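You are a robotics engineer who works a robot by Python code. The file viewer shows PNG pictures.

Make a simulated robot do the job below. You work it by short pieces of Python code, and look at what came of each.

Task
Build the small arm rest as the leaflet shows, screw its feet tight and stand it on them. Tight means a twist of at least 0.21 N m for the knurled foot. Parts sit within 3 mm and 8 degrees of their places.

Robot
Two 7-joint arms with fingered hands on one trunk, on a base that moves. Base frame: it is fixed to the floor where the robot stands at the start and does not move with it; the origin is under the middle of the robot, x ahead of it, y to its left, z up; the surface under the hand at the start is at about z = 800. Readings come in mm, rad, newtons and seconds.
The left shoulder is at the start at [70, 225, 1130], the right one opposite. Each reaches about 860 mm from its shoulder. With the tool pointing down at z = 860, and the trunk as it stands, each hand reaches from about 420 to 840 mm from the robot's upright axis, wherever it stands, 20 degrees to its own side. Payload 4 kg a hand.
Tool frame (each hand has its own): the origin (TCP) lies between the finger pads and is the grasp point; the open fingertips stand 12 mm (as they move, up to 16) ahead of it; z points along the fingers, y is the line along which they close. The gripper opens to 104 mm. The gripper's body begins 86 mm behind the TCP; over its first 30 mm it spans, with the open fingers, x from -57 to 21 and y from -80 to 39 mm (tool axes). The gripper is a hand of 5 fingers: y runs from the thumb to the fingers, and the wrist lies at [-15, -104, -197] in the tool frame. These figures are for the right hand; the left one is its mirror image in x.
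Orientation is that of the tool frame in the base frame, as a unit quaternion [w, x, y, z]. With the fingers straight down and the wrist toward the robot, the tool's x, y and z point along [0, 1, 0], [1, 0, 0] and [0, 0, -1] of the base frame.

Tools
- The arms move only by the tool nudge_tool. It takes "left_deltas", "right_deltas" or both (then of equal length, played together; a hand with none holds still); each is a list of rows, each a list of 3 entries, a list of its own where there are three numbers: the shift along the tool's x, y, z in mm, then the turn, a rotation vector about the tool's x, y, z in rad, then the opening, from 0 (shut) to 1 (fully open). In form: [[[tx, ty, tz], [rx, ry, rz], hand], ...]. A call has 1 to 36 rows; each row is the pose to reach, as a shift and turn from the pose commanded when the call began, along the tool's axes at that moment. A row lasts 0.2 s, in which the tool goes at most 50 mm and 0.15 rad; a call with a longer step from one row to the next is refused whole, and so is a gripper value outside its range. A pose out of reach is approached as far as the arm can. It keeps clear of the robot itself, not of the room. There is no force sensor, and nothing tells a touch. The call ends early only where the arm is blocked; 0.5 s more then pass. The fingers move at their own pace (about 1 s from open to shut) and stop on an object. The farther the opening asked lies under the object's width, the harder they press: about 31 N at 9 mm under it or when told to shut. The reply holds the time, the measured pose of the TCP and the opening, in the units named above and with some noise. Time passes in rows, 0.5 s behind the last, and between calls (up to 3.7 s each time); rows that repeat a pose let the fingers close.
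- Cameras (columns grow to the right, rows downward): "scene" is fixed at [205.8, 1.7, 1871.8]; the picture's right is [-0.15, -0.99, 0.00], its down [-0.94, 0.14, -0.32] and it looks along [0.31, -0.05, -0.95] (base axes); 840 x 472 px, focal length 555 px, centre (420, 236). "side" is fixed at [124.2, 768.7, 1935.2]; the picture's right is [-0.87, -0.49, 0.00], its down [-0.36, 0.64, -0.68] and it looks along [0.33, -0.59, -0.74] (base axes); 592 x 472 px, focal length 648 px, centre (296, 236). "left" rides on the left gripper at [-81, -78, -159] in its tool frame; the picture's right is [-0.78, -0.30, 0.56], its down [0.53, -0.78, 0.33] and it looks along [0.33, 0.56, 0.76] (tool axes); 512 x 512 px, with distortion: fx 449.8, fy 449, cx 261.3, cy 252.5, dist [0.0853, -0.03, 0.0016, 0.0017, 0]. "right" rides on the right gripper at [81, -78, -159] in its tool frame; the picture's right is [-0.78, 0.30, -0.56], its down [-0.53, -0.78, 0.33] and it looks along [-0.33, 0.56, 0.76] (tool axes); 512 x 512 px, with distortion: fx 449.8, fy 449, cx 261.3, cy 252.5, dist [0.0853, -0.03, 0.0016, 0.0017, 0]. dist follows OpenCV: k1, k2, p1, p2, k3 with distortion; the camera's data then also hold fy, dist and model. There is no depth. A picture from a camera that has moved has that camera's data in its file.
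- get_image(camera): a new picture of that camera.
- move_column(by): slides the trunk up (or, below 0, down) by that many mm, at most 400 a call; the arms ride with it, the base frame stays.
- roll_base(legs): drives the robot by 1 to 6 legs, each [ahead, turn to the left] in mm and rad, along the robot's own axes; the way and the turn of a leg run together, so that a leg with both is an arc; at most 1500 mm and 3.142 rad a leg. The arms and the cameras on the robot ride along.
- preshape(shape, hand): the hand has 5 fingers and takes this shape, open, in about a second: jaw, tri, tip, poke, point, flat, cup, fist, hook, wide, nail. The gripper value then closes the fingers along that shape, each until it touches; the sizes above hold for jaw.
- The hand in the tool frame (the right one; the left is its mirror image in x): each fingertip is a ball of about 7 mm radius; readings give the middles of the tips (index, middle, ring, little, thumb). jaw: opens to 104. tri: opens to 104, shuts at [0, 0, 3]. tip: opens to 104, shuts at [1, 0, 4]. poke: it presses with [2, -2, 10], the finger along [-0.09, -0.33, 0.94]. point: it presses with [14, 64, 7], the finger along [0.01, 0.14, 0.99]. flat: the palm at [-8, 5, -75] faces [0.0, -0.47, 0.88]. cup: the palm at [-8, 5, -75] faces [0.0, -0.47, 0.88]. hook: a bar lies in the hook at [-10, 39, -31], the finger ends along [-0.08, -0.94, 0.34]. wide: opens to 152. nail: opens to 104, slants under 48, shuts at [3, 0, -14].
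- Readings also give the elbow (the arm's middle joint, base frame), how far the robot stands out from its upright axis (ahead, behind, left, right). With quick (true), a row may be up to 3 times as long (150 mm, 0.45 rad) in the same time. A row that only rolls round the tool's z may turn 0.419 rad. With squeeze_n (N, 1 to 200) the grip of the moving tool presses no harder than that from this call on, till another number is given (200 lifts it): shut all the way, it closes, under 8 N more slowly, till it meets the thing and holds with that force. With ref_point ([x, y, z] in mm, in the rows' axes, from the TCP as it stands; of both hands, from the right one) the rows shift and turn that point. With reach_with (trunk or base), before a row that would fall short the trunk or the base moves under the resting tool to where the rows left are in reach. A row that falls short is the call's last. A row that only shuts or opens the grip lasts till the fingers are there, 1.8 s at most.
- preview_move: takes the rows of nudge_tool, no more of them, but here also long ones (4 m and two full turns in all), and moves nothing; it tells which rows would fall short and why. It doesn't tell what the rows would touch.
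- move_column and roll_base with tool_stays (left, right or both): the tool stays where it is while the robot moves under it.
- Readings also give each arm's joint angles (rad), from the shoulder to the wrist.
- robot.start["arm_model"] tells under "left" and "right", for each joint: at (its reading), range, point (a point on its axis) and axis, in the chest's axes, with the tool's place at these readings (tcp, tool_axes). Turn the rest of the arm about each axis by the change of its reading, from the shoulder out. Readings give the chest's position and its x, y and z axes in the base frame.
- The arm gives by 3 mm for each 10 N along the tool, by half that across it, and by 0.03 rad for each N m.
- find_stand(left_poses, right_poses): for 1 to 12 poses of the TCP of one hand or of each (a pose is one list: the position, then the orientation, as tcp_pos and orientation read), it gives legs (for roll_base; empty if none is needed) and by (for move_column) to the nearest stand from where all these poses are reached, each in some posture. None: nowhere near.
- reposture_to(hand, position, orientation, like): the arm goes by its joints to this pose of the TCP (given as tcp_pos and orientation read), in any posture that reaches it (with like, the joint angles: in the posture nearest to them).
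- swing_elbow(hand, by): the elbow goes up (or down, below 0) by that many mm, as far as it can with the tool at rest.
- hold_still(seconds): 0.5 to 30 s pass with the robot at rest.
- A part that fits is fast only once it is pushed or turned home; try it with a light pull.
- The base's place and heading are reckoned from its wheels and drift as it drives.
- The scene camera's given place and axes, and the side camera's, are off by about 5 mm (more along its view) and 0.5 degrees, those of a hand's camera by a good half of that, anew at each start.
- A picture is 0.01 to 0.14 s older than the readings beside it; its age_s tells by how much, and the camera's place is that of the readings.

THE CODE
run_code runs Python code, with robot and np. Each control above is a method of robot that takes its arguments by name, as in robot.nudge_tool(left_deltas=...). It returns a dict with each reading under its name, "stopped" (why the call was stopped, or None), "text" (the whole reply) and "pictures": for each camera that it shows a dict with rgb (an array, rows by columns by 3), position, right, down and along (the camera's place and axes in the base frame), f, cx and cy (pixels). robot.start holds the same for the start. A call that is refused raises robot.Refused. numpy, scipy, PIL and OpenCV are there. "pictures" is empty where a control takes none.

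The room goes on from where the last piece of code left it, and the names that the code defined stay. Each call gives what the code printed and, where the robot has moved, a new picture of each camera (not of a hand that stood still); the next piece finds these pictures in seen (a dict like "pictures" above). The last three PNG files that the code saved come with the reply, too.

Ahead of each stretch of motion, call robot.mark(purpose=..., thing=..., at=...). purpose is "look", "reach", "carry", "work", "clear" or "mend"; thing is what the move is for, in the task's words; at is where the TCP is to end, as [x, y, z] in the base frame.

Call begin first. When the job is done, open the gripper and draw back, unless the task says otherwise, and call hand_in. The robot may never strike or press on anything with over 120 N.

Request:
begin()

```text
The code runs in /workdir/runs/start0.
time_s: 0.0
left_tcp_pos: [483.6, 301.3, 1007.4]
left_orientation: [-0.001, 0.707, 0.707, 0.0]
left_grip_width: 103.7
left_shape: jaw
left_fingertips: [[-5.8, 57.7, 2.9], [11.5, 59.4, 4.2], [27.8, 60.2, 0.2], [43.3, 56.7, -18.5], [0.6, -59.0, 2.2]]
left_joint angles: [0.841, 1.059, -0.405, 2.185, 1.059, -1.717, 0.731]
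left_elbow: [209.5, 509.5, 1029.8]
right_tcp_pos: [496.0, -160.9, 1032.0]
right_orientation: [-0.001, 0.708, 0.707, 0.0]
right_grip_width: 103.8
right_shape: jaw
right_fingertips: [[5.3, 58.0, 2.5], [-10.6, 58.4, 4.2], [-27.6, 59.6, -0.5], [-42.9, 57.3, -18.7], [0.3, -58.9, 1.8]]
right_joint angles: [1.848, 0.881, -1.545, 2.15, 1.232, -1.485, 1.281]
right_elbow: [285.7, -465.1, 1193.4]
trunk travel left (down, up): [-625.0, 315.0]
robot x, y, heading: [-1.4, 3.5, 0.004]
stands out: [573.0, 270.0, 590.0, 531.0]
chest position: [0.3, -0.1, 1130.8]
chest axes: [[1.0, 0.0, -0.0002], [0.0, 1.0, -0.0001], [0.0002, 0.0001, 1.0]]
at 0 s; pictures: scene, right, left, side
```

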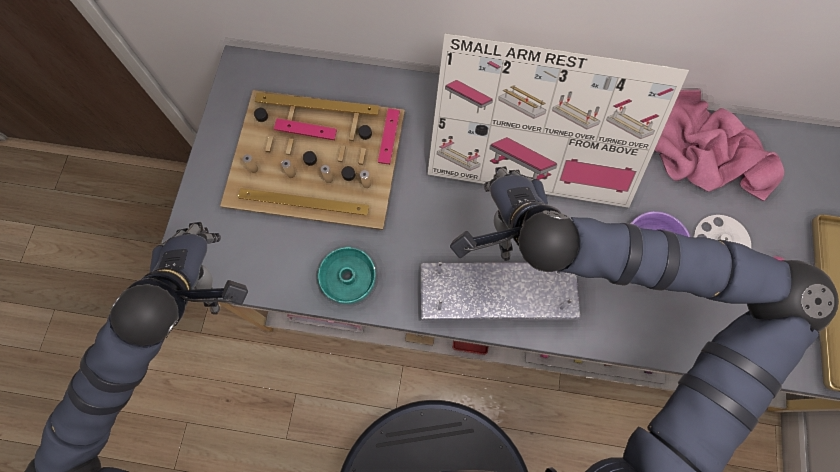

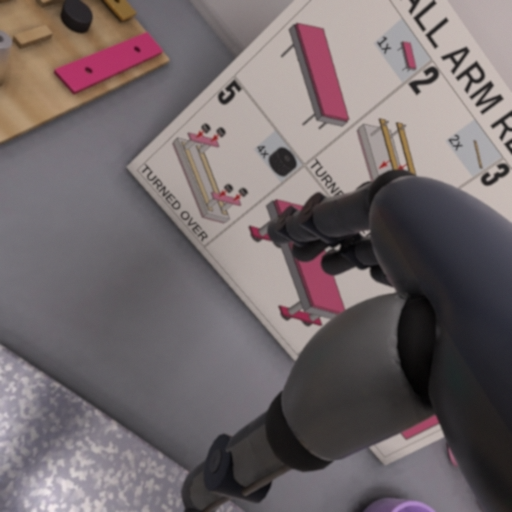

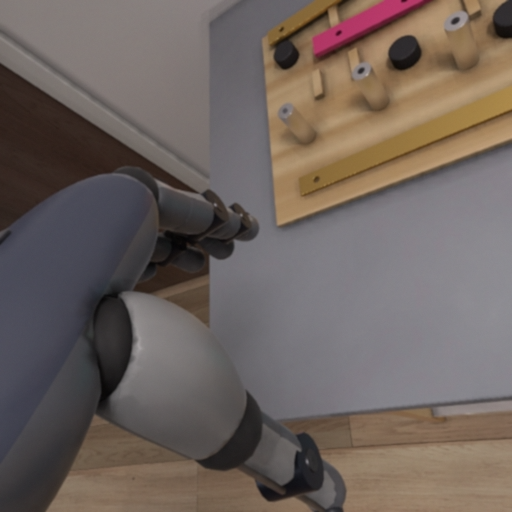

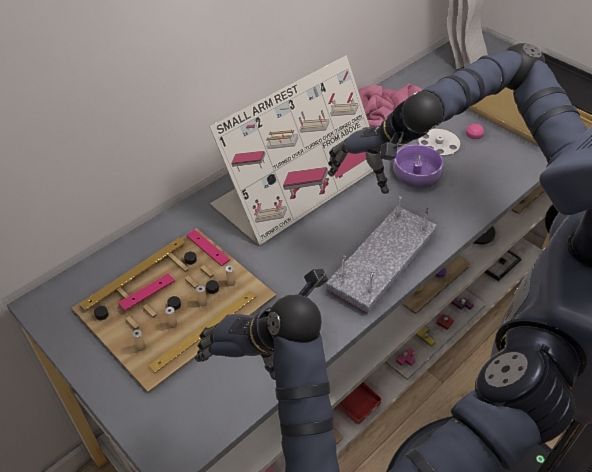

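```python
from PIL import Image
import cv2, os
print(robot.start.keys())
P0=robot.start['pictures']
def crop(img, box, s, name):
    x0,y0,x1,y1=box
    im=Image.fromarray(np.asarray(img).astype(np.uint8)).crop(box).resize((int((x1-x0)*s),int((y1-y0)*s)),Image.LANCZOS)
    im.save(name)
crop(P0['scene']['rgb'],(420,25,700,215),5,'a.png')
crop(P0['scene']['rgb'],(210,80,420,240),6,'b.png')
crop(P0['side']['rgb'],(200,45,400,255),6,'c.png')
print(robot.start['arm_model'])
print({k:(v if k!='rgb' else v.shape) for k,v in P0['right'].items()})
print(os.listdir('.'))
```

```text
dict_keys(['stopped', 'text', 'time_s', 'left_tcp_pos', 'left_orientation', 'left_grip_width', 'left_shape', 'left_fingertips', 'left_joint angles', 'left_elbow', 'right_tcp_pos', 'right_orientation', 'right_grip_width', 'right_shape', 'right_fingertips', 'right_joint angles', 'right_elbow', 'trunk travel left (down, up)', 'robot x, y, heading', 'stands out', 'chest position', 'chest axes', 'pictures', 'arm_model'])
{'left': {'at': [0.8409, 1.05889, -0.40492, 2.18463, 1.05924, -1.71828, 0.73059], 'range': [[-1.15192, 2.96706], [-0.40143, 2.56563], [-2.56563, 2.56563], [0.03491, 2.51327], [-2.86234, 2.86234], [-2.00713, 2.00713], [-3.00197, 3.00197]], 'point': [[69.8, 154.9, 0.1], [69.8, 224.9, 0.1], [106.0, 311.3, -32.2], [207.7, 508.8, -98.6], [273.2, 455.3, -43.0], [378.6, 316.2, 75.2], [411.7, 316.2, 31.3]], 'axis': [[0.0, -1.0, -0.0001], [0.6667, 0.0, 0.7453], [-0.3651, -0.8718, 0.3266], [0.3345, -0.4502, -0.8279], [-0.4999, 0.66, -0.5609], [-0.5328, -0.7449, -0.4016], [-0.602, 0.0001, 0.7985]], 'slides': [False, False, False, False, False, False, False], 'tcp': [483.1, 301.2, -122.0], 'tool_axes': [[-0.0001, 1.0, -0.0002], [1.0, 0.0001, 0.0002], [0.0002, -0.0002, -1.0]]}, 'right': {'at': [1.84778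, 0.88209, -1.54427, 2.14955, 1.23238, -1.4844, 1.28055], 'range': [[-1.15192, 2.96706], [-0.40143, 2.56563], [-2.56563, 2.56563], [0.03491, 2.51327], [-2.86234, 2.86234], [-2.00713, 2.00713], [-3.00197, 3.00197]], 'point': [[69.8, -155.1, 0.1], [69.8, -225.1, 0.1], [130.3, -301.5, 17.3], [286.2, -467.1, 62.2], [332.4, -378.5, 77.9], [391.6, -177.3, 99.6], [424.7, -177.4, 55.7]], 'axis': [[0.0, -1.0, -0.0001], [0.2737, 0.0, -0.9618], [0.6113, -0.7721, 0.1739], [-0.2932, -0.0169, 0.9559], [0.281, 0.9542, 0.103], [0.7646, -0.2875, 0.5768], [0.602, -0.0007, -0.7985]], 'slides': [False, False, False, False, False, False, False], 'tcp': [496.1, -162.4, -97.6], 'tool_axes': [[0.0015, 1.0, 0.0003], [1.0, -0.0015, 0.0003], [0.0003, 0.0003, -1.0]]}}
{'position': array([ 419.2,  -81.1, 1189.6]), 'right': array([ 0.2935, -0.7776,  0.5561]), 'down': array([-0.7775, -0.5327, -0.3344]), 'along': array([ 0.5562, -0.3343, -0.7608]), 'f': 449.8, 'cx': 261.3, 'cy': 252.5, 'fy': 449.0, 'dist': array([ 0.0853, -0.03  ,  0.0016,  0.0017,  0.    ]), 'model': 'radial', 'age_s': 0.04, 'rgb': (512, 512, 3)}
['now.json', '.link', '.new', 'a.png', '.mark', 'c.png', '.shown', 'printed.txt', 'pics', 'b.png']
at 0 s; pictures: a.png, b.png, c.png
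```

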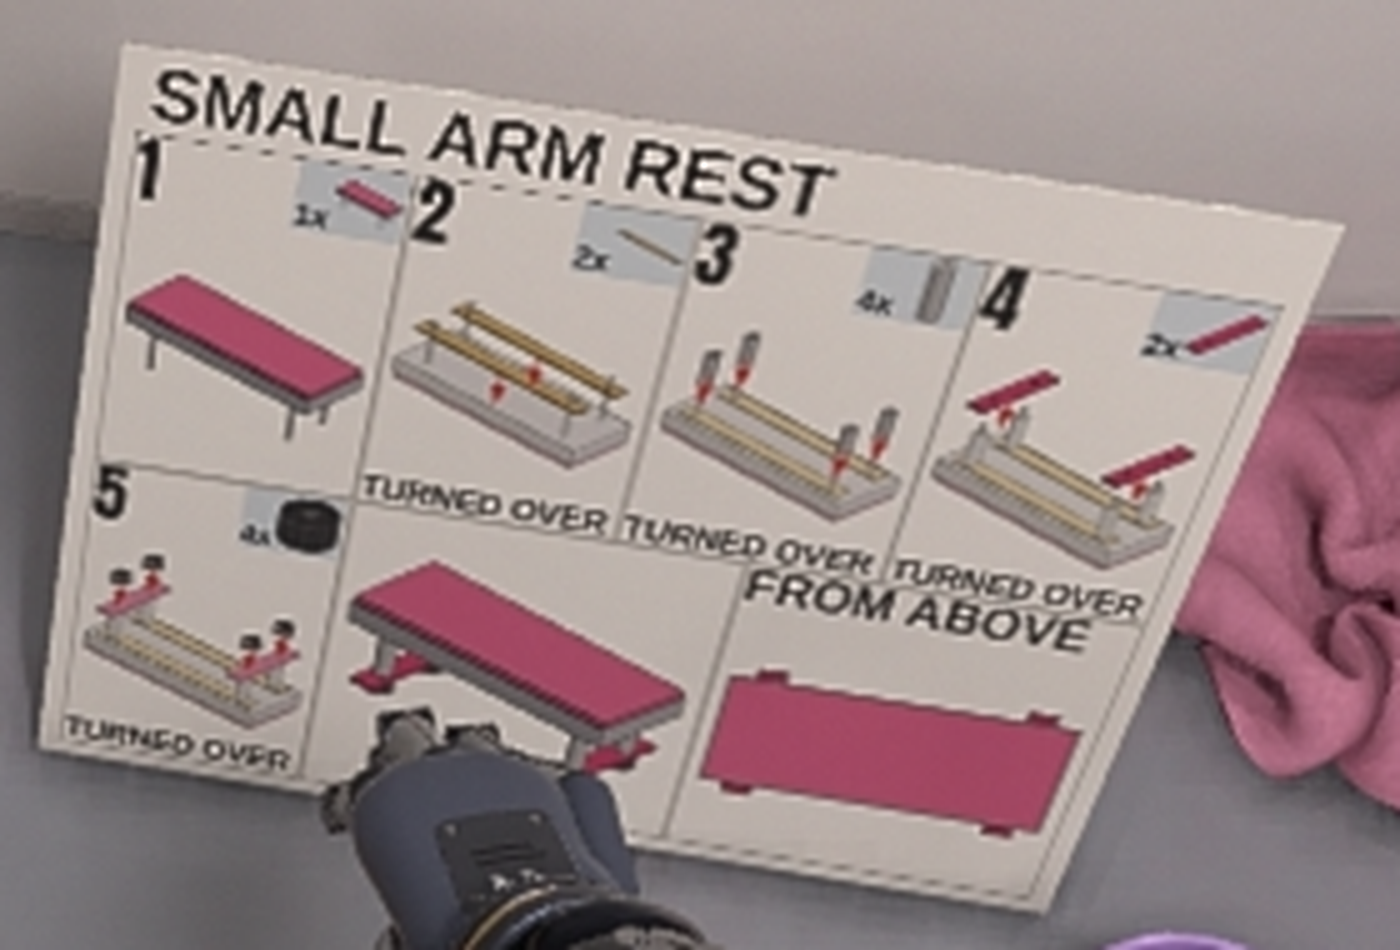

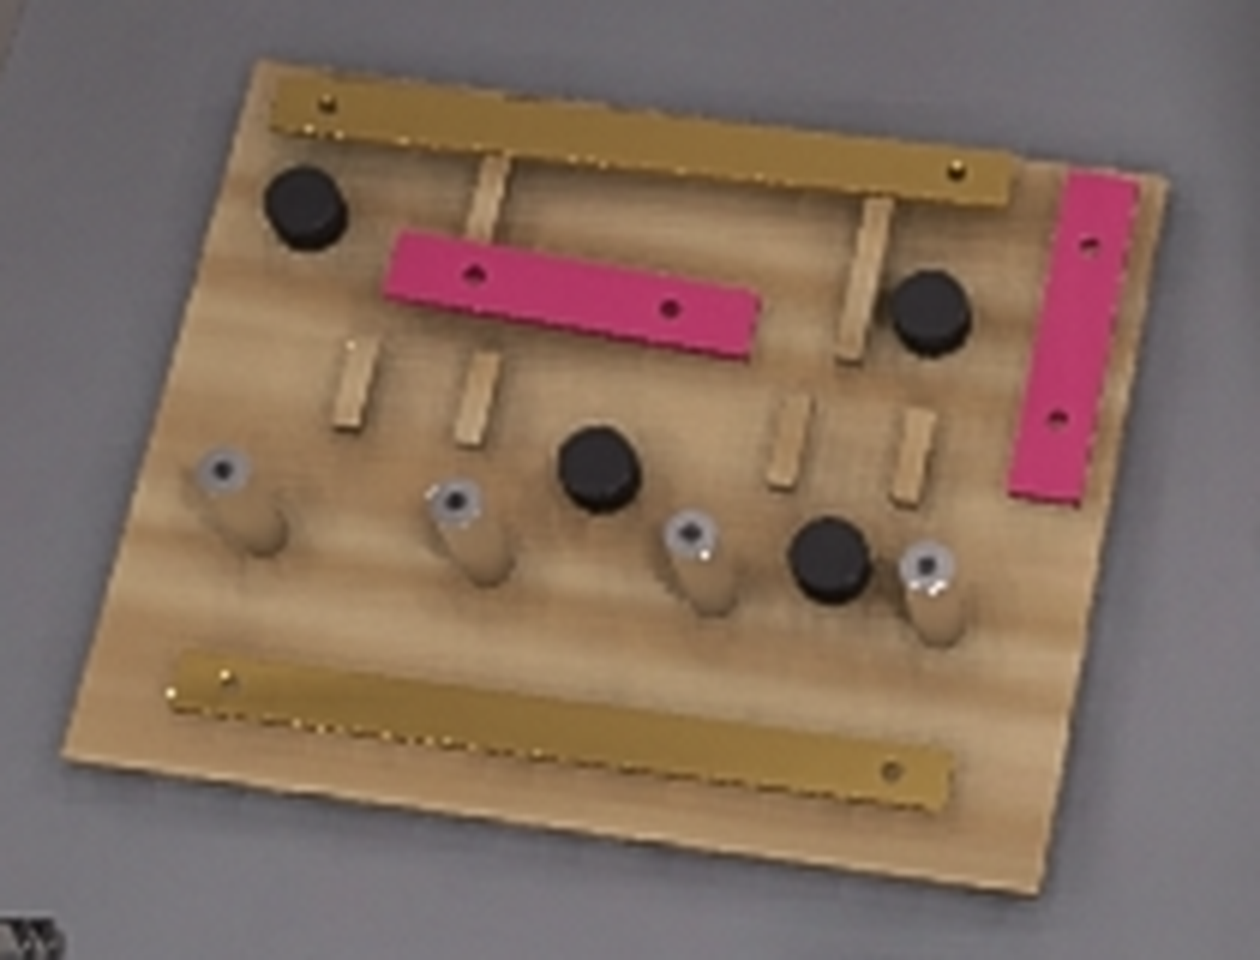

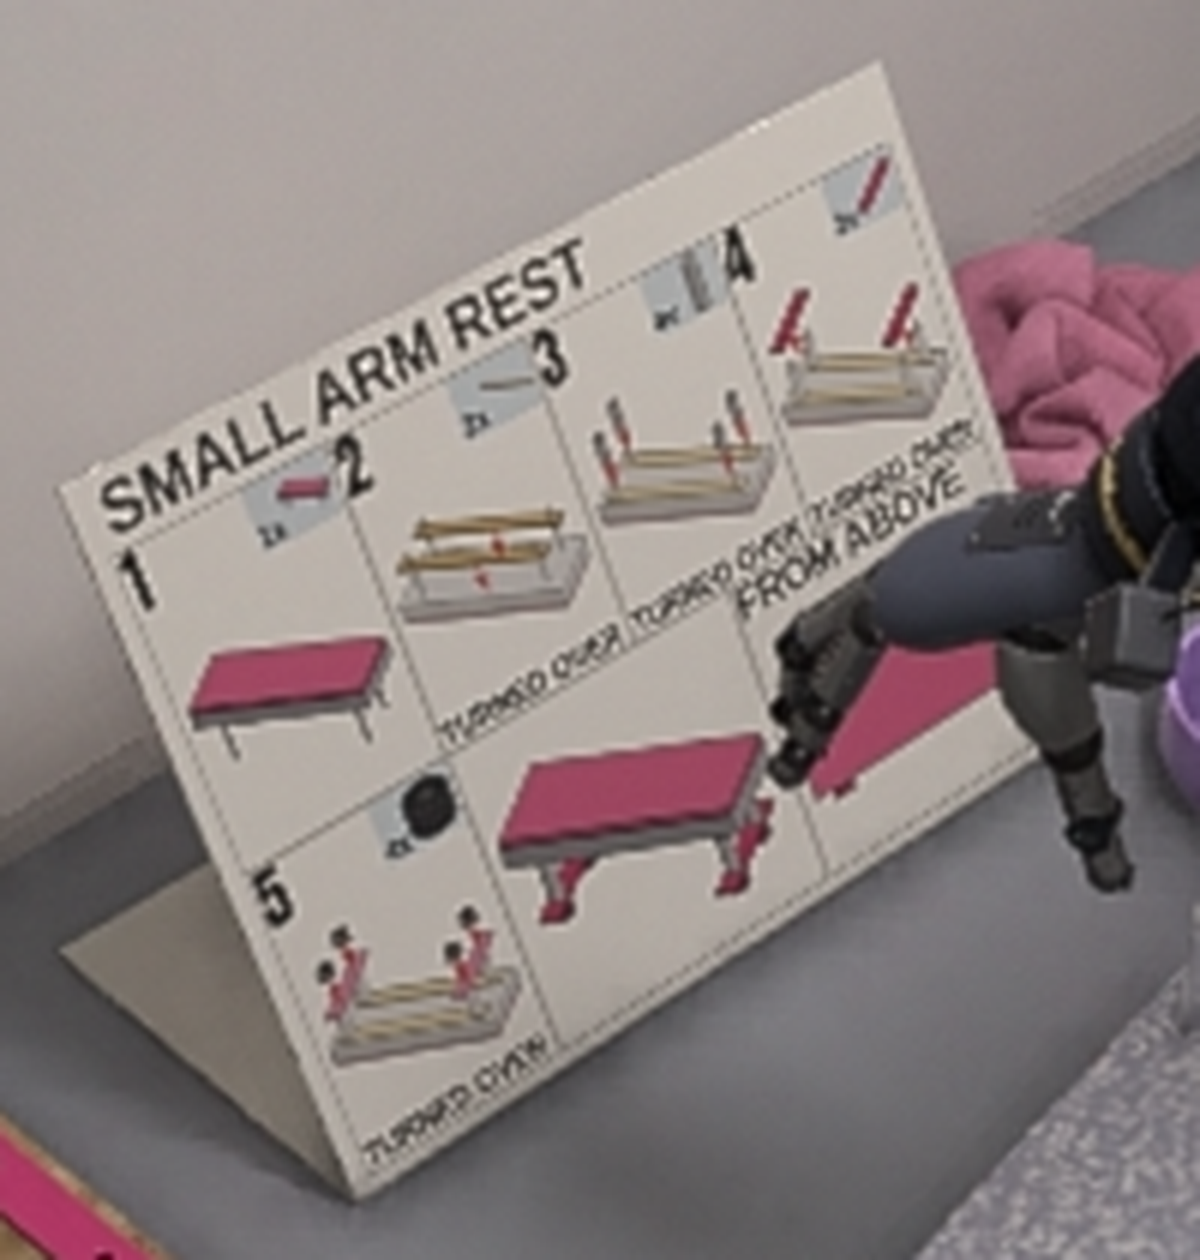

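```python
crop(P0['side']['rgb'],(60,215,290,400),6,'a.png')
crop(P0['scene']['rgb'],(400,240,600,340),7,'b.png')
crop(P0['side']['rgb'],(310,180,460,320),8,'c.png')
```

```text
at 0 s; pictures: a.png, b.png, c.png
```

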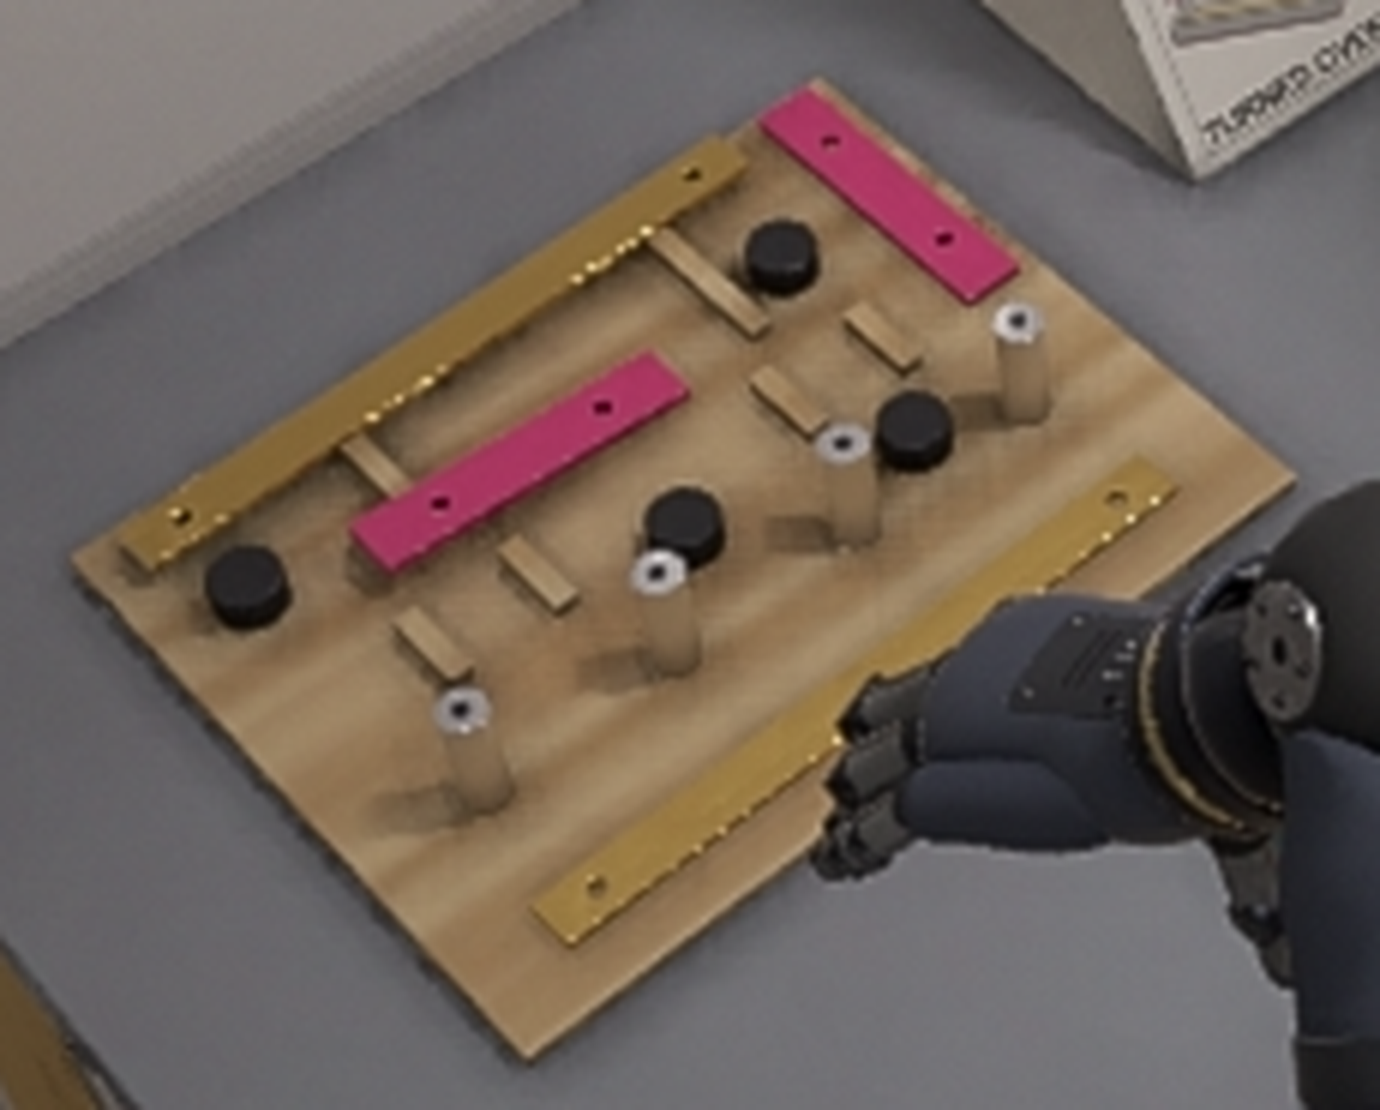

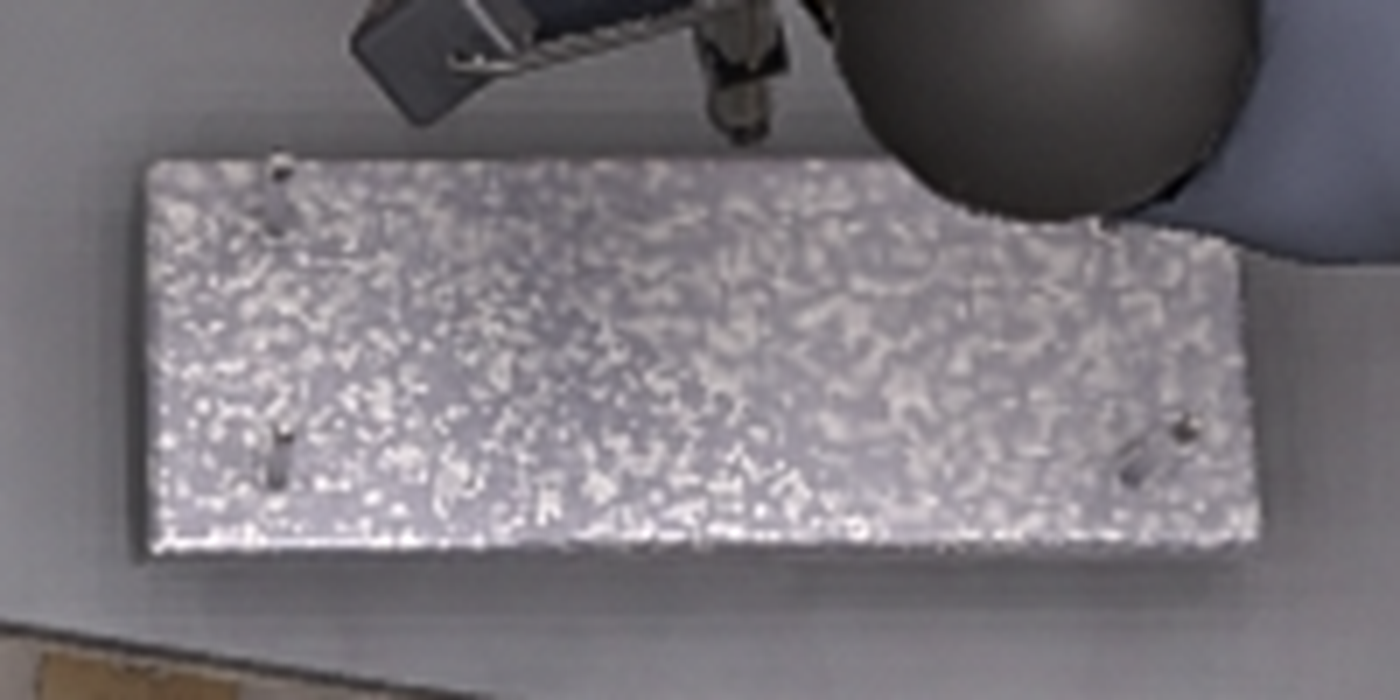

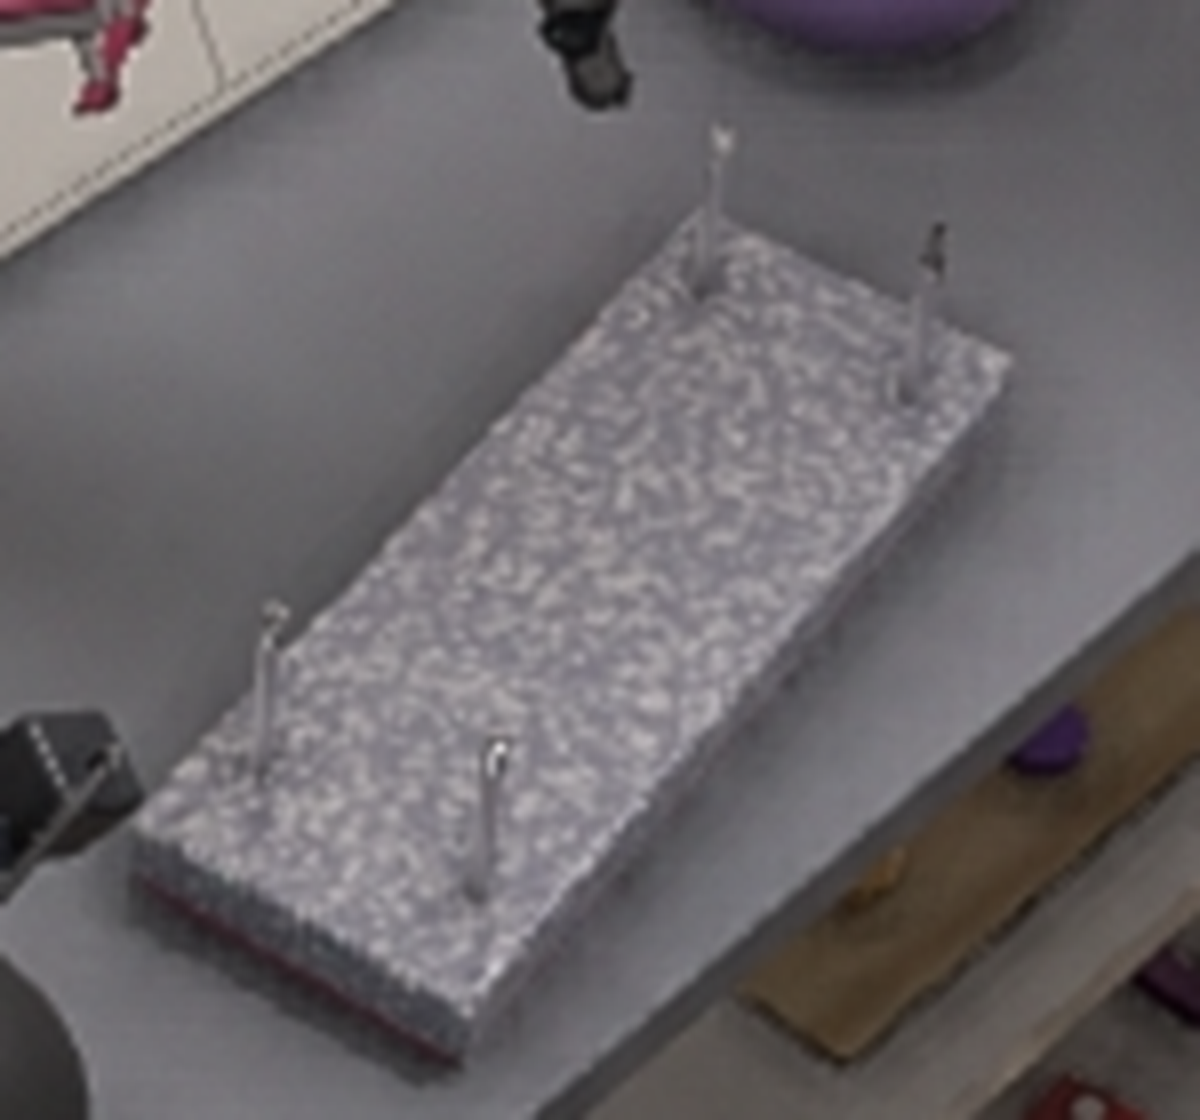

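```python
crop(P0['left']['rgb'],(250,0,512,240),5,'a.png')
crop(P0['right']['rgb'],(0,0,260,260),5,'b.png')
crop(P0['right']['rgb'],(240,0,512,340),4,'c.png')
```

```text
at 0 s; pictures: a.png, b.png, c.png
```

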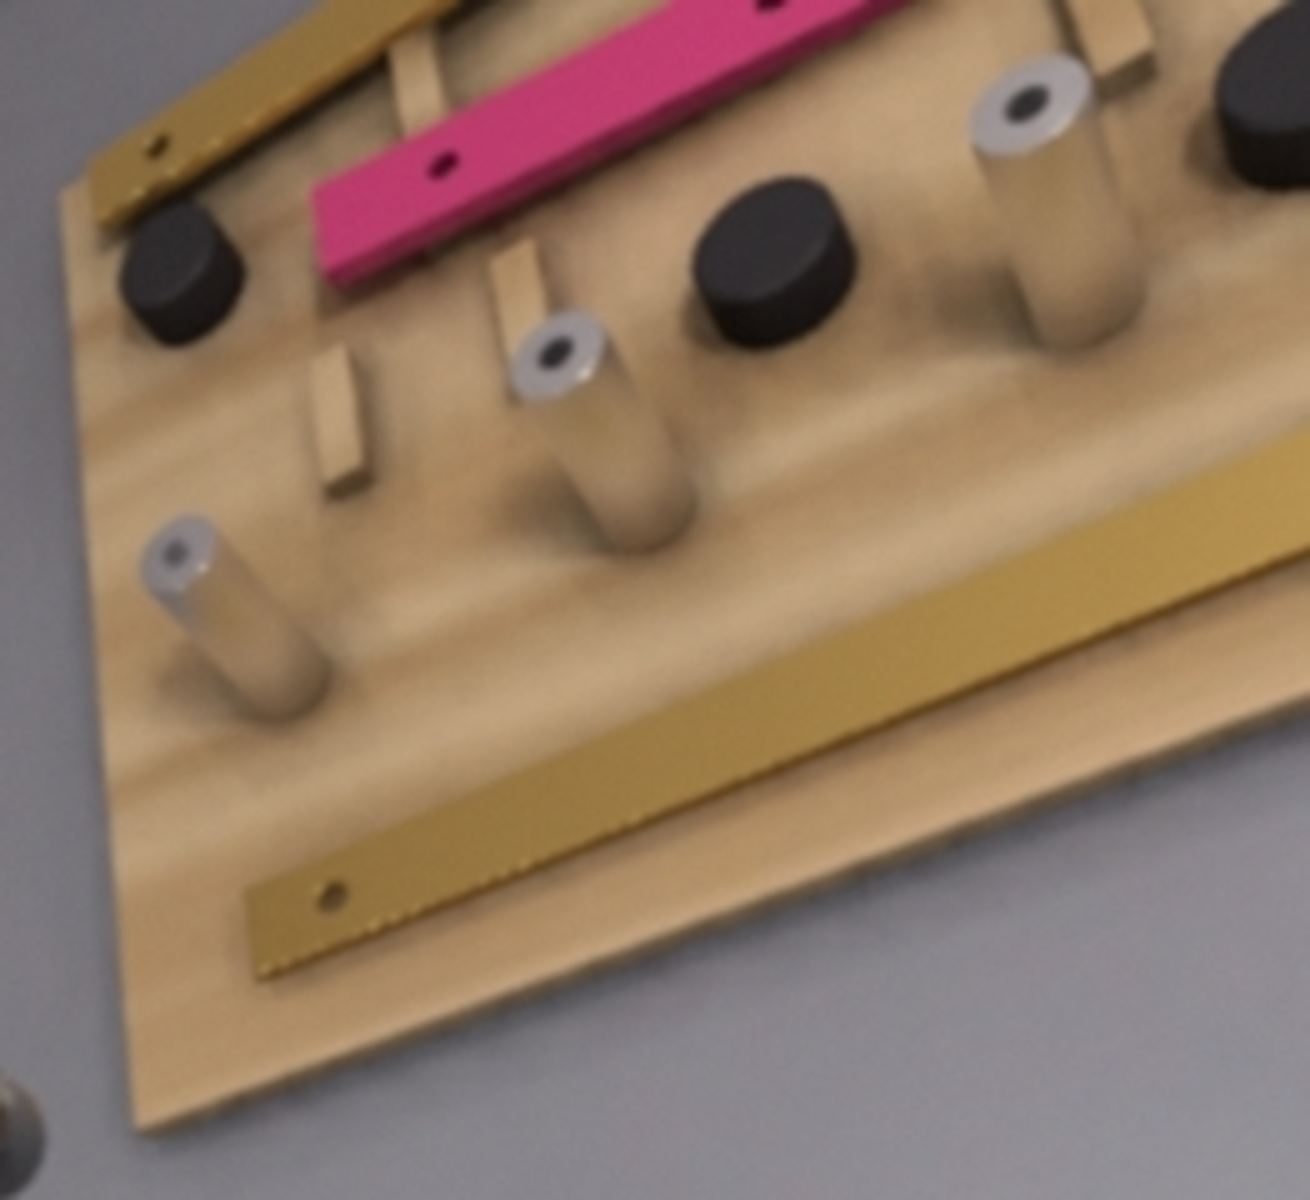

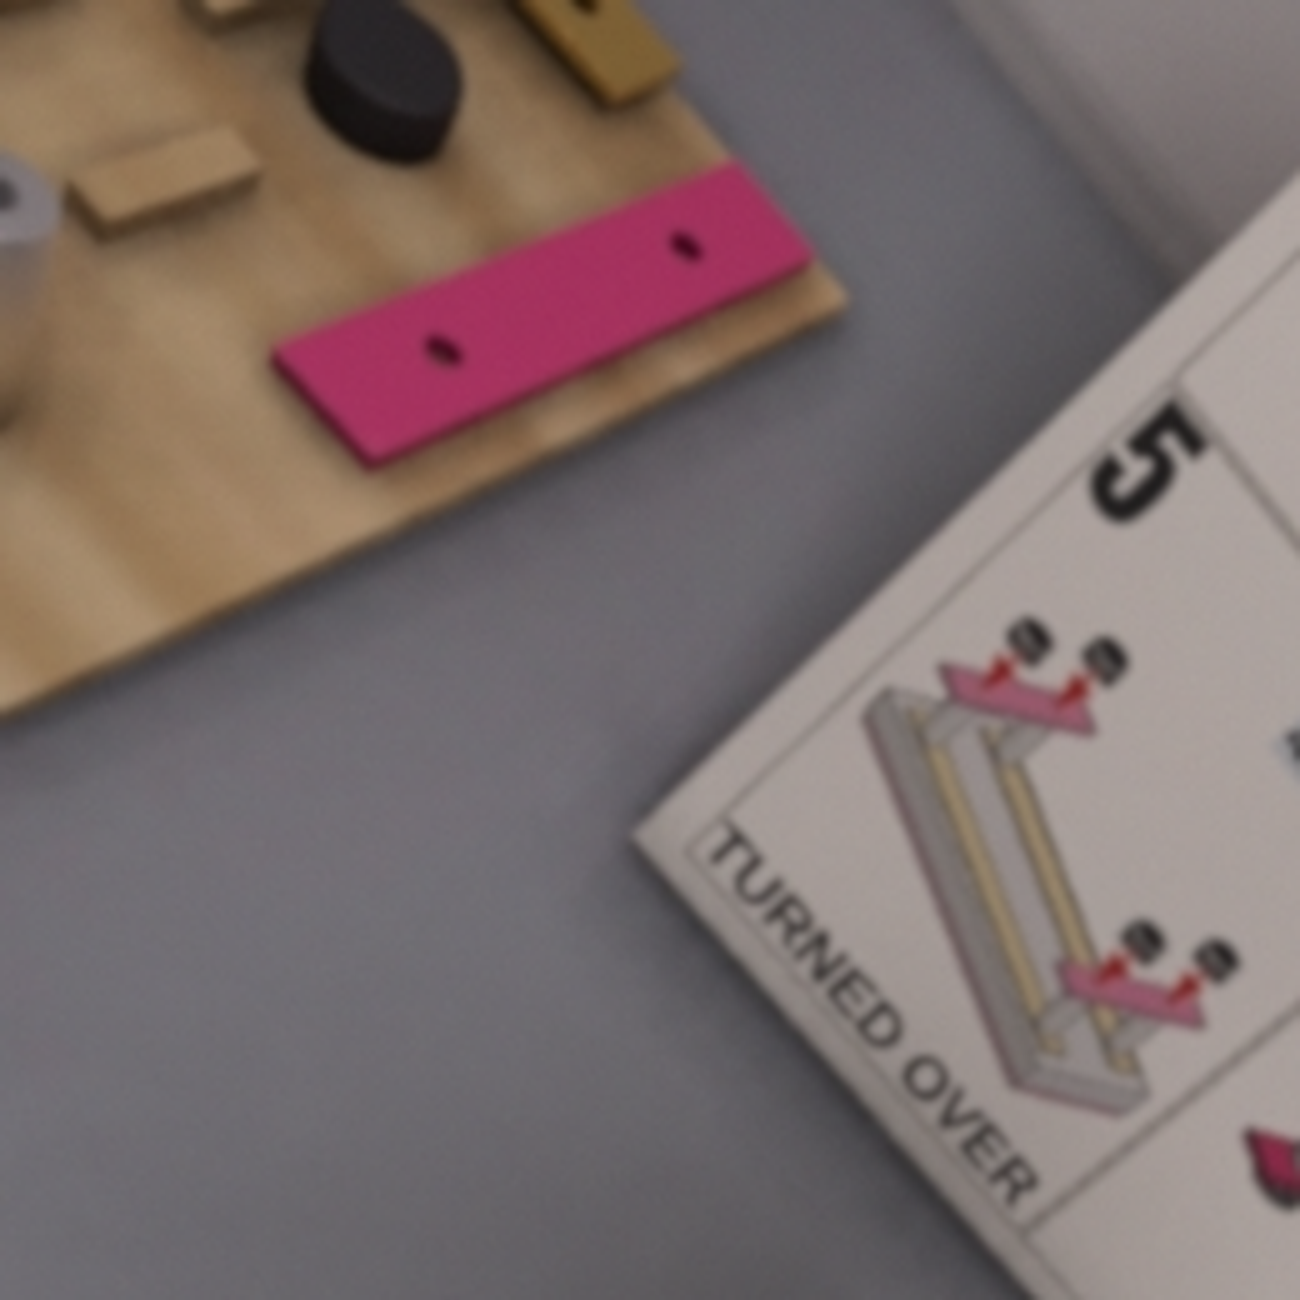

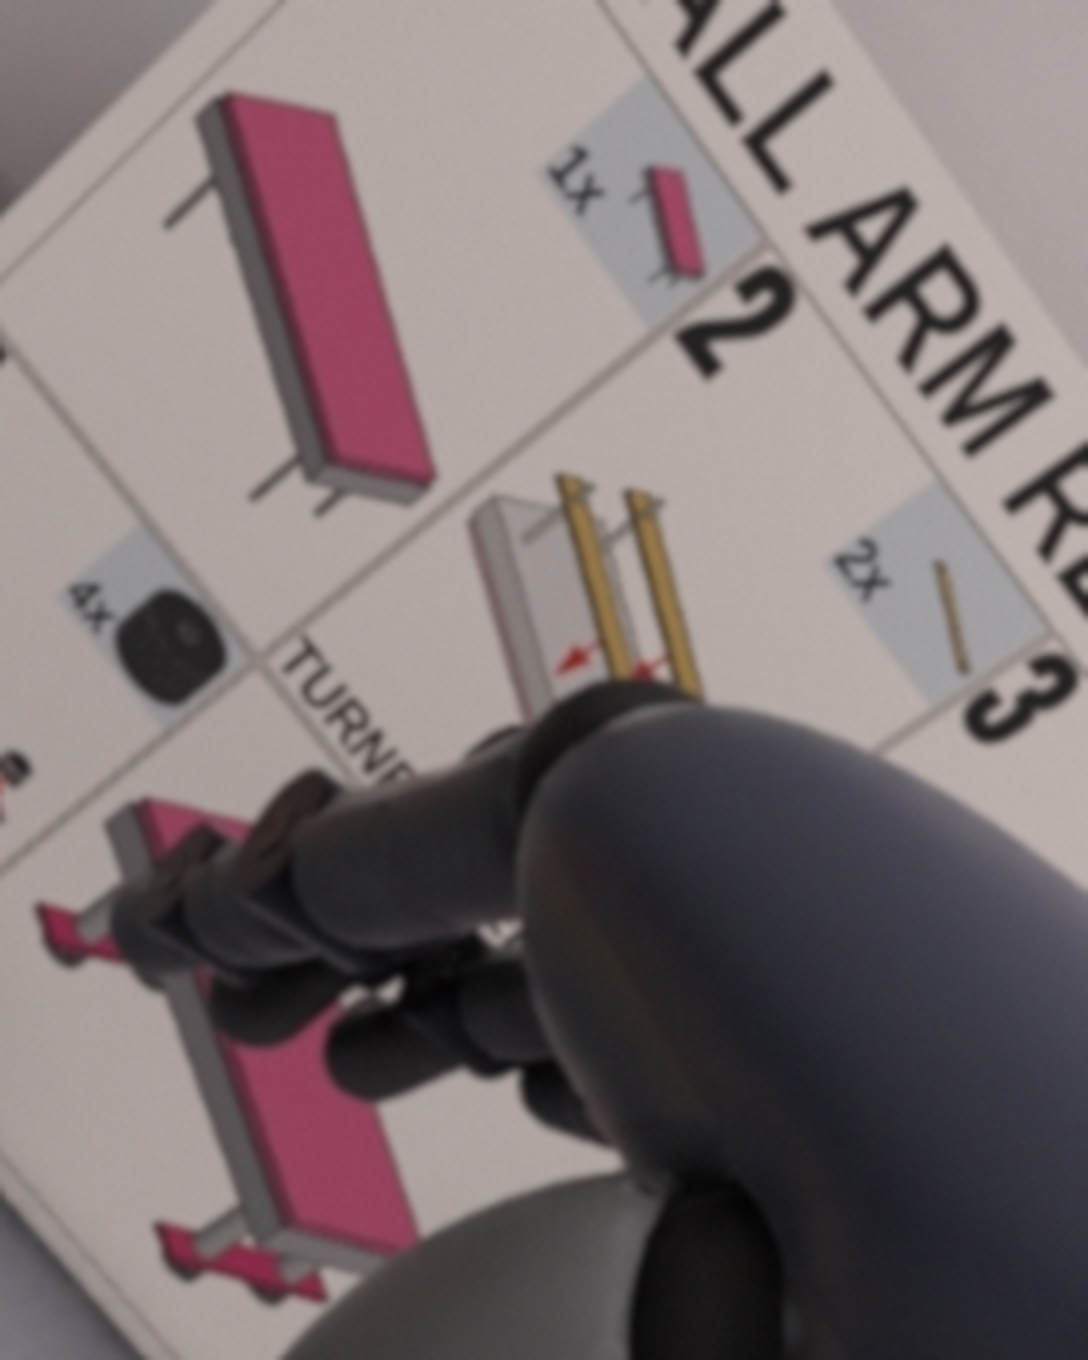

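```python
from scipy.spatial.transform import Rotation as Rot
from scipy.optimize import least_squares
np.set_printoptions(precision=2,suppress=True,linewidth=160)
def camR(c): return np.array([c['right'],c['down'],c['along']],float)
def proj(c,P):
    P=np.atleast_2d(np.asarray(P,float))
    q=(P-np.asarray(c['position']))@camR(c).T
    x=q[:,0]/q[:,2];y=q[:,1]/q[:,2]
    if 'dist' in c:
        k1,k2,p1,p2,k3=c['dist'];r2=x*x+y*y;f=1+k1*r2+k2*r2*r2+k3*r2**3
        x,y=x*f+2*p1*x*y+p2*(r2+2*x*x), y*f+p1*(r2+2*y*y)+2*p2*x*y
    return np.c_[c['f']*x+c['cx'],c.get('fy',c['f'])*y+c['cy']]
def ray(c,uv):
    xd=(uv[0]-c['cx'])/c['f'];yd=(uv[1]-c['cy'])/c.get('fy',c['f'])
    x,y=xd,yd
    if 'dist' in c:
        k1,k2,p1,p2,k3=c['dist']
        for i in range(20):
            r2=x*x+y*y;f=1+k1*r2+k2*r2*r2+k3*r2**3
            x,y=(xd-2*p1*x*y-p2*(r2+2*x*x))/f,(yd-p1*(r2+2*y*y)-2*p2*x*y)/f
    d=camR(c).T@np.array([x,y,1.]);return np.asarray(c['position'],float),d/np.linalg.norm(d)
def onz(c,uv,z):
    o,d=ray(c,uv);return o+d*(z-o[2])/d[2]
def tri(obs):
    A=np.zeros((3,3));b=np.zeros(3)
    for c,uv in obs:
        o,d=ray(c,uv);M=np.eye(3)-np.outer(d,d);A+=M;b+=M@o
    p=np.linalg.solve(A,b)
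    return p,[np.round(proj(c,p)[0]-uv,1) for c,uv in obs]
def un(box,s,xy): return np.array([box[0]+xy[0]/s,box[1]+xy[1]/s])
sc=lambda *xy:un((210,80),6,xy); sd=lambda *xy:un((60,215),6,xy); lf=lambda *xy:un((250,0),5,xy); rt=lambda *xy:un((0,0),5,xy)
sc2=lambda *xy:un((400,240),7,xy); sd2=lambda *xy:un((310,180),8,xy)
O0={
'A_L':dict(scene=sc(226,679),side=sd(597,886),left=lf(332,895)),
'A_R':dict(scene=sc(891,771),side=sd(1117,498)),
'B_L':dict(scene=sc(327,104),side=sd(182,516),left=lf(157,147)),
'B_R':dict(scene=sc(956,171),side=sd(692,175)),
'C_L':dict(scene=sc(474,274),side=sd(440,503),left=lf(443,165)),
'C_R':dict(scene=sc(670,308),side=sd(602,407)),
'D_F':dict(scene=sc(1089,244),side=sd(830,141),right=rt(685,246)),
'D_N':dict(scene=sc(1057,418),side=sd(944,239),right=rt(443,351)),
'S1':dict(scene=sc(222,470),side=sd(461,709),left=lf(175,553)),
'S2':dict(scene=sc(456,501),side=sd(657,572),left=lf(555,353)),
'S3':dict(scene=sc(690,533),side=sd(842,443),left=lf(1027,104)),
'S4':dict(scene=sc(926,566),side=sd(1018,321),right=rt(2,194)),
'F1':dict(scene=sc(302,203),side=sd(245,576),left=lf(172,255)),
'F2':dict(scene=sc(596,462),side=sd(684,516),left=lf(765,240)),
'F3':dict(scene=sc(828,555),side=sd(914,421)),
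'F4':dict(scene=sc(930,306),side=sd(782,247),right=rt(392,50)),
'T_NL':dict(scene=sc(63,755),side=sd(530,1058),left=lf(137,1130)),
'T_NR':dict(scene=sc(1040,893),side=sd(1297,479)),
'T_FL':dict(scene=sc(258,60),side=sd(72,558),left=lf(60,192)),
'T_FR':dict(scene=sc(1171,178),side=sd(818,77),right=rt(850,297)),
'PFL_top':dict(scene=sc2(281,165),side=sd2(275,607)),
'PNL_top':dict(scene=sc2(285,430),side=sd2(497,745)),
'PNR_top':dict(scene=sc2(1188,423),side=sd2(938,232)),
'PFL_b':dict(scene=sc2(274,228),side=sd2(258,778)),
'PNL_b':dict(scene=sc2(276,484),side=sd2(480,896)),
'PNR_b':dict(scene=sc2(1130,478),side=sd2(908,396)),
'pad_FL':dict(scene=sc2(146,160),side=sd2(130,822)),
'pad_NL':dict(scene=sc2(152,553),side=sd2(470,1022)),
'pad_NR':dict(scene=sc2(1262,542),side=sd2(1014,357)),
}
X0={}
for k,v in O0.items():
    p,e=tri([(P0[c],uv) for c,uv in v.items()]);X0[k]=p;print(k,p,e)
for a,b in [('A_L','A_R'),('B_L','B_R'),('C_L','C_R'),('D_F','D_N'),('PFL_b','PNL_b'),('PNL_b','PNR_b'),('pad_FL','pad_NL'),('pad_NL','pad_NR')]:
    print(a,b,np.linalg.norm(X0[a]-X0[b]))
for c in P0: print(c,{k:v for k,v in P0[c].items() if k!='rgb'})
```

```text
A_L [707.79 293.   797.88] [array([-0.3,  0.1]), array([-0.7, -1.2]), array([1.1, 2.3])]
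A_R [642.24  67.04 791.23] [array([0. , 0.1]), array([-0.1, -0.1])]
B_L [928.71 243.93 806.92] [array([-0.8, -0.2]), array([-0.1, -2. ]), array([1.2, 3.6])]
B_R [871.74  16.69 795.8 ] [array([0.1, 0.6]), array([-0.4, -0.3])]
C_L [849.59 194.85 808.53] [array([-0.7, -0.4]), array([-0. , -1.9]), array([0.9, 4.1])]
C_R [832.17 126.4  793.85] [array([0.1, 0.3]), array([-0.3, -0.2])]
D_F [833.67 -24.59 800.39] [array([-1.4, -0. ]), array([-0.3, -1.5]), array([-0.6,  3.4])]
D_N [765.66  -3.79 800.34] [array([-1.6, -0.1]), array([-0.3, -1.4]), array([-0.4,  4.1])]
S1 [764.53 279.11 845.69] [array([-1. , -0.5]), array([-0.2, -1.6]), array([2. , 3.4])]
S2 [741.84 200.78 844.62] [array([-0.8, -0.5]), array([-0.1, -1.7]), array([1.6, 4.2])]
S3 [718.44 122.6  844.17] [array([-0.5, -0.5]), array([ 0.1, -1.7]), array([0.3, 5.4])]
S4 [694.07  46.95 846.11] [array([-1.6, -0.6]), array([-0.2, -1.5]), array([-1.3,  5.4])]
F1 [888.4  254.48 809.3 ] [array([-0.7, -0.8]), array([ 0.3, -1.9]), array([0.9, 4.2])]
F2 [768.44 157.17 808.61] [array([-0.5, -0.5]), array([-0. , -1.6]), array([0.7, 4.2])]
F3 [722.64  79.37 800.79] [array([0. , 0.2]), array([-0.2, -0.1])]
F4 [811.77  35.97 810.95] [array([-1.8, -0.4]), array([-0.2, -1.8]), array([-1.2,  4.8])]
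T_NL [690.1  353.59 792.58] [array([-1.1,  0.1]), array([-0.8, -1.3]), array([2.5, 1.7])]
T_NR [592.9   21.54 782.42] [array([0.1, 0.3]), array([-0.2, -0.1])]
T_FL [960.06 271.56 794.54] [array([-1. , -0.2]), array([-0.1, -2.3]), array([1.4, 3.8])]
T_FR [862.74 -57.36 792.29] [array([-2. , -0.5]), array([ 0. , -1.5]), array([-0.7,  4.1])]
PFL_top [476.23 -75.6  881.81] [array([-0.1, -0.5]), array([0.4, 0.2])]
PNL_top [406.51 -65.91 875.86] [array([-0. , -0.1]), array([0.1, 0.1])]
PNR_top [ 373.79 -297.1   880.5 ] [array([-0.1, -0.4]), array([0.3, 0.1])]
PFL_b [478.   -76.6  807.26] [array([-0. , -0.2]), array([0.1, 0.1])]
PNL_b [405.05 -65.38 812.3 ] [array([-0.1, -0.3]), array([0.2, 0.1])]
PNR_b [ 372.86 -298.8   810.59] [array([-0.1, -0.3]), array([0.3, 0.1])]
pad_FL [501.77 -43.68 809.6 ] [array([0. , 0.1]), array([-0.1, -0.1])]
pad_NL [391.37 -29.   807.49] [array([0., 0.]), array([-0., -0.])]
pad_NR [ 351.01 -331.2   808.61] [array([-0.2, -0.6]), array([0.5, 0.2])]
A_L A_R 235.37148526543436
B_L B_R 234.53781568918865
C_L C_R 72.13758283704458
D_F D_N 71.11761693045551
PFL_b PNL_b 73.98747515287546
PNL_b PNR_b 235.6351732284243
pad_FL pad_NL 111.39793831358195
pad_NL pad_NR 304.8877292563293
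scene {'position': array([ 205.8,    1.7, 1871.8]), 'right': array([-0.15, -0.99,  0.  ]), 'down': array([-0.94,  0.14, -0.32]), 'along': array([ 0.31, -0.05, -0.95]), 'f': 555.4, 'cx': 420.0, 'cy': 236.0, 'age_s': 0.048}
right {'position': array([ 419.2,  -81.1, 1189.6]), 'right': array([ 0.29, -0.78,  0.56]), 'down': array([-0.78, -0.53, -0.33]), 'along': array([ 0.56, -0.33, -0.76]), 'f': 449.8, 'cx': 261.3, 'cy': 252.5, 'fy': 449.0, 'dist': array([ 0.09, -0.03,  0.  ,  0.  ,  0.  ]), 'model': 'radial', 'age_s': 0.04}
left {'position': array([ 404. ,  220.5, 1166.3]), 'right': array([-0.3 , -0.78, -0.56]), 'down': array([-0.78,  0.54, -0.33]), 'along': array([ 0.56,  0.33, -0.76]), 'f': 449.8, 'cx': 261.3, 'cy': 252.5, 'fy': 449.0, 'dist': array([ 0.09, -0.03,  0.  ,  0.  ,  0.  ]), 'model': 'radial', 'age_s': 0.043}
side {'position': array([ 124.2,  768.7, 1935.2]), 'right': array([-0.87, -0.49,  0.  ]), 'down': array([-0.36,  0.64, -0.68]), 'along': array([ 0.33, -0.59, -0.74]), 'f': 648.4, 'cx': 296.0, 'cy': 236.0, 'age_s': 0.111}
at 0 s; pictures: none, as the robot has not moved
```

```python
def adj(c,d):
    # d: 3 shift in camera axes, 3 rotvec in camera axes
    R=camR(c);c2=dict(c)
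    c2['position']=np.asarray(c['position'],float)+R.T@d[:3]
    R2=Rot.from_rotvec(d[3:6]).as_matrix().T@R
    c2['right'],c2['down'],c2['along']=R2
    return c2
cams=['scene','side','left','right']
keys=list(O0)
def res(x):
    D={c:x[6*i:6*i+6] for i,c in enumerate(cams)}
    C={c:adj(P0[c],D[c]) for c in cams}
    X={k:x[24+3*i:27+3*i] for i,k in enumerate(keys)}
    r=[]
    for k in keys:
        w=0.3 if not (k[0] in 'TFPp') else 0.8
        for c,uv in O0[k].items(): r+=list((proj(C[c],X[k])[0]-uv)/w)
    for c in cams:
        s=1 if c in('scene','side') else .55
        r+=list(D[c][:3]/np.array([4,4,7])/s)+list(D[c][3:]/0.007/s)
    for a,b in [('S1','S2'),('S2','S3'),('S3','S4'),('A_L','A_R'),('B_L','B_R'),('D_F','D_N'),('F1','F2'),('F2','F3'),('F3','F4'),('T_NL','T_NR'),('T_NR','T_FL'),('T_FL','T_FR')]:
        r.append((X[a][2]-X[b][2])/0.3)
    return np.array(r)
x0=np.r_[np.zeros(24),np.concatenate([X0[k] for k in keys])]
s=least_squares(res,x0);x=s.x
print(s.cost)
D0={c:x[6*i:6*i+6] for i,c in enumerate(cams)}
for c in cams: print(c,D0[c][:3],np.degrees(D0[c][3:]))
X1={k:x[24+3*i:27+3*i] for i,k in enumerate(keys)}
for k in keys: print(k,X1[k])
for a,b in [('A_L','A_R'),('B_L','B_R'),('C_L','C_R'),('D_F','D_N'),('PFL_b','PNL_b'),('PNL_b','PNR_b'),('pad_FL','pad_NL'),('pad_NL','pad_NR')]:
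    print(a,b,np.linalg.norm(X1[a]-X1[b]))
crop(P0['scene']['rgb'],(150,220,840,472),2,'a.png')
crop(P0['side']['rgb'],(240,120,592,472),3.5,'b.png')
```

```text
13.168133475074267
scene [-2.63 -2.27  1.47] [-0.02 -0.07 -0.01]
side [-0.25 -0.73 -0.95] [0.21 0.02 0.13]
left [-0.03 -0.83  2.88] [-0.09 -0.1  -0.01]
right [-0.14  1.87 -3.33] [ 0.02  0.14 -0.11]
A_L [705.35 292.78 805.91]
A_R [639.21  69.79 805.92]
B_L [926.36 244.4  812.76]
B_R [864.8   20.42 812.75]
C_L [847.02 195.72 815.26]
C_R [826.73 128.45 809.1 ]
D_F [831.39 -24.04 806.57]
D_N [763.61  -3.16 806.6 ]
S1 [762.6  279.29 852.19]
S2 [739.38 201.9  852.14]
S3 [715.86 124.69 852.09]
S4 [692.7   47.08 852.08]
F1 [885.3  254.49 816.51]
F2 [765.59 158.75 816.52]
F3 [718.16  82.15 816.55]
F4 [810.61  36.43 816.57]
T_NL [688.31 353.16 800.41]
T_NR [589.35  25.6  800.39]
T_FL [957.94 271.74 800.4 ]
T_FR [859.27 -56.29 800.38]
PFL_top [474.69 -70.96 895.86]
PNL_top [406.06 -61.49 889.43]
PNR_top [ 373.1  -288.58  896.47]
PFL_b [476.56 -71.86 822.38]
PNL_b [404.62 -60.9  826.71]
PNR_b [ 372.26 -290.25  827.49]
pad_FL [500.17 -39.41 824.49]
pad_NL [391.28 -25.06 821.49]
pad_NR [ 350.59 -322.09  825.69]
A_L A_R 232.5917139871314
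B_L B_R 232.28421810379564
C_L C_R 70.53511435655025
D_F D_N 70.92693538579448
PFL_b PNL_b 72.9033843455419
PNL_b PNR_b 231.62054992716048
pad_FL pad_NL 109.87335170063787
pad_NL pad_NR 299.84121637174337
at 0 s; pictures: a.png, b.png
```

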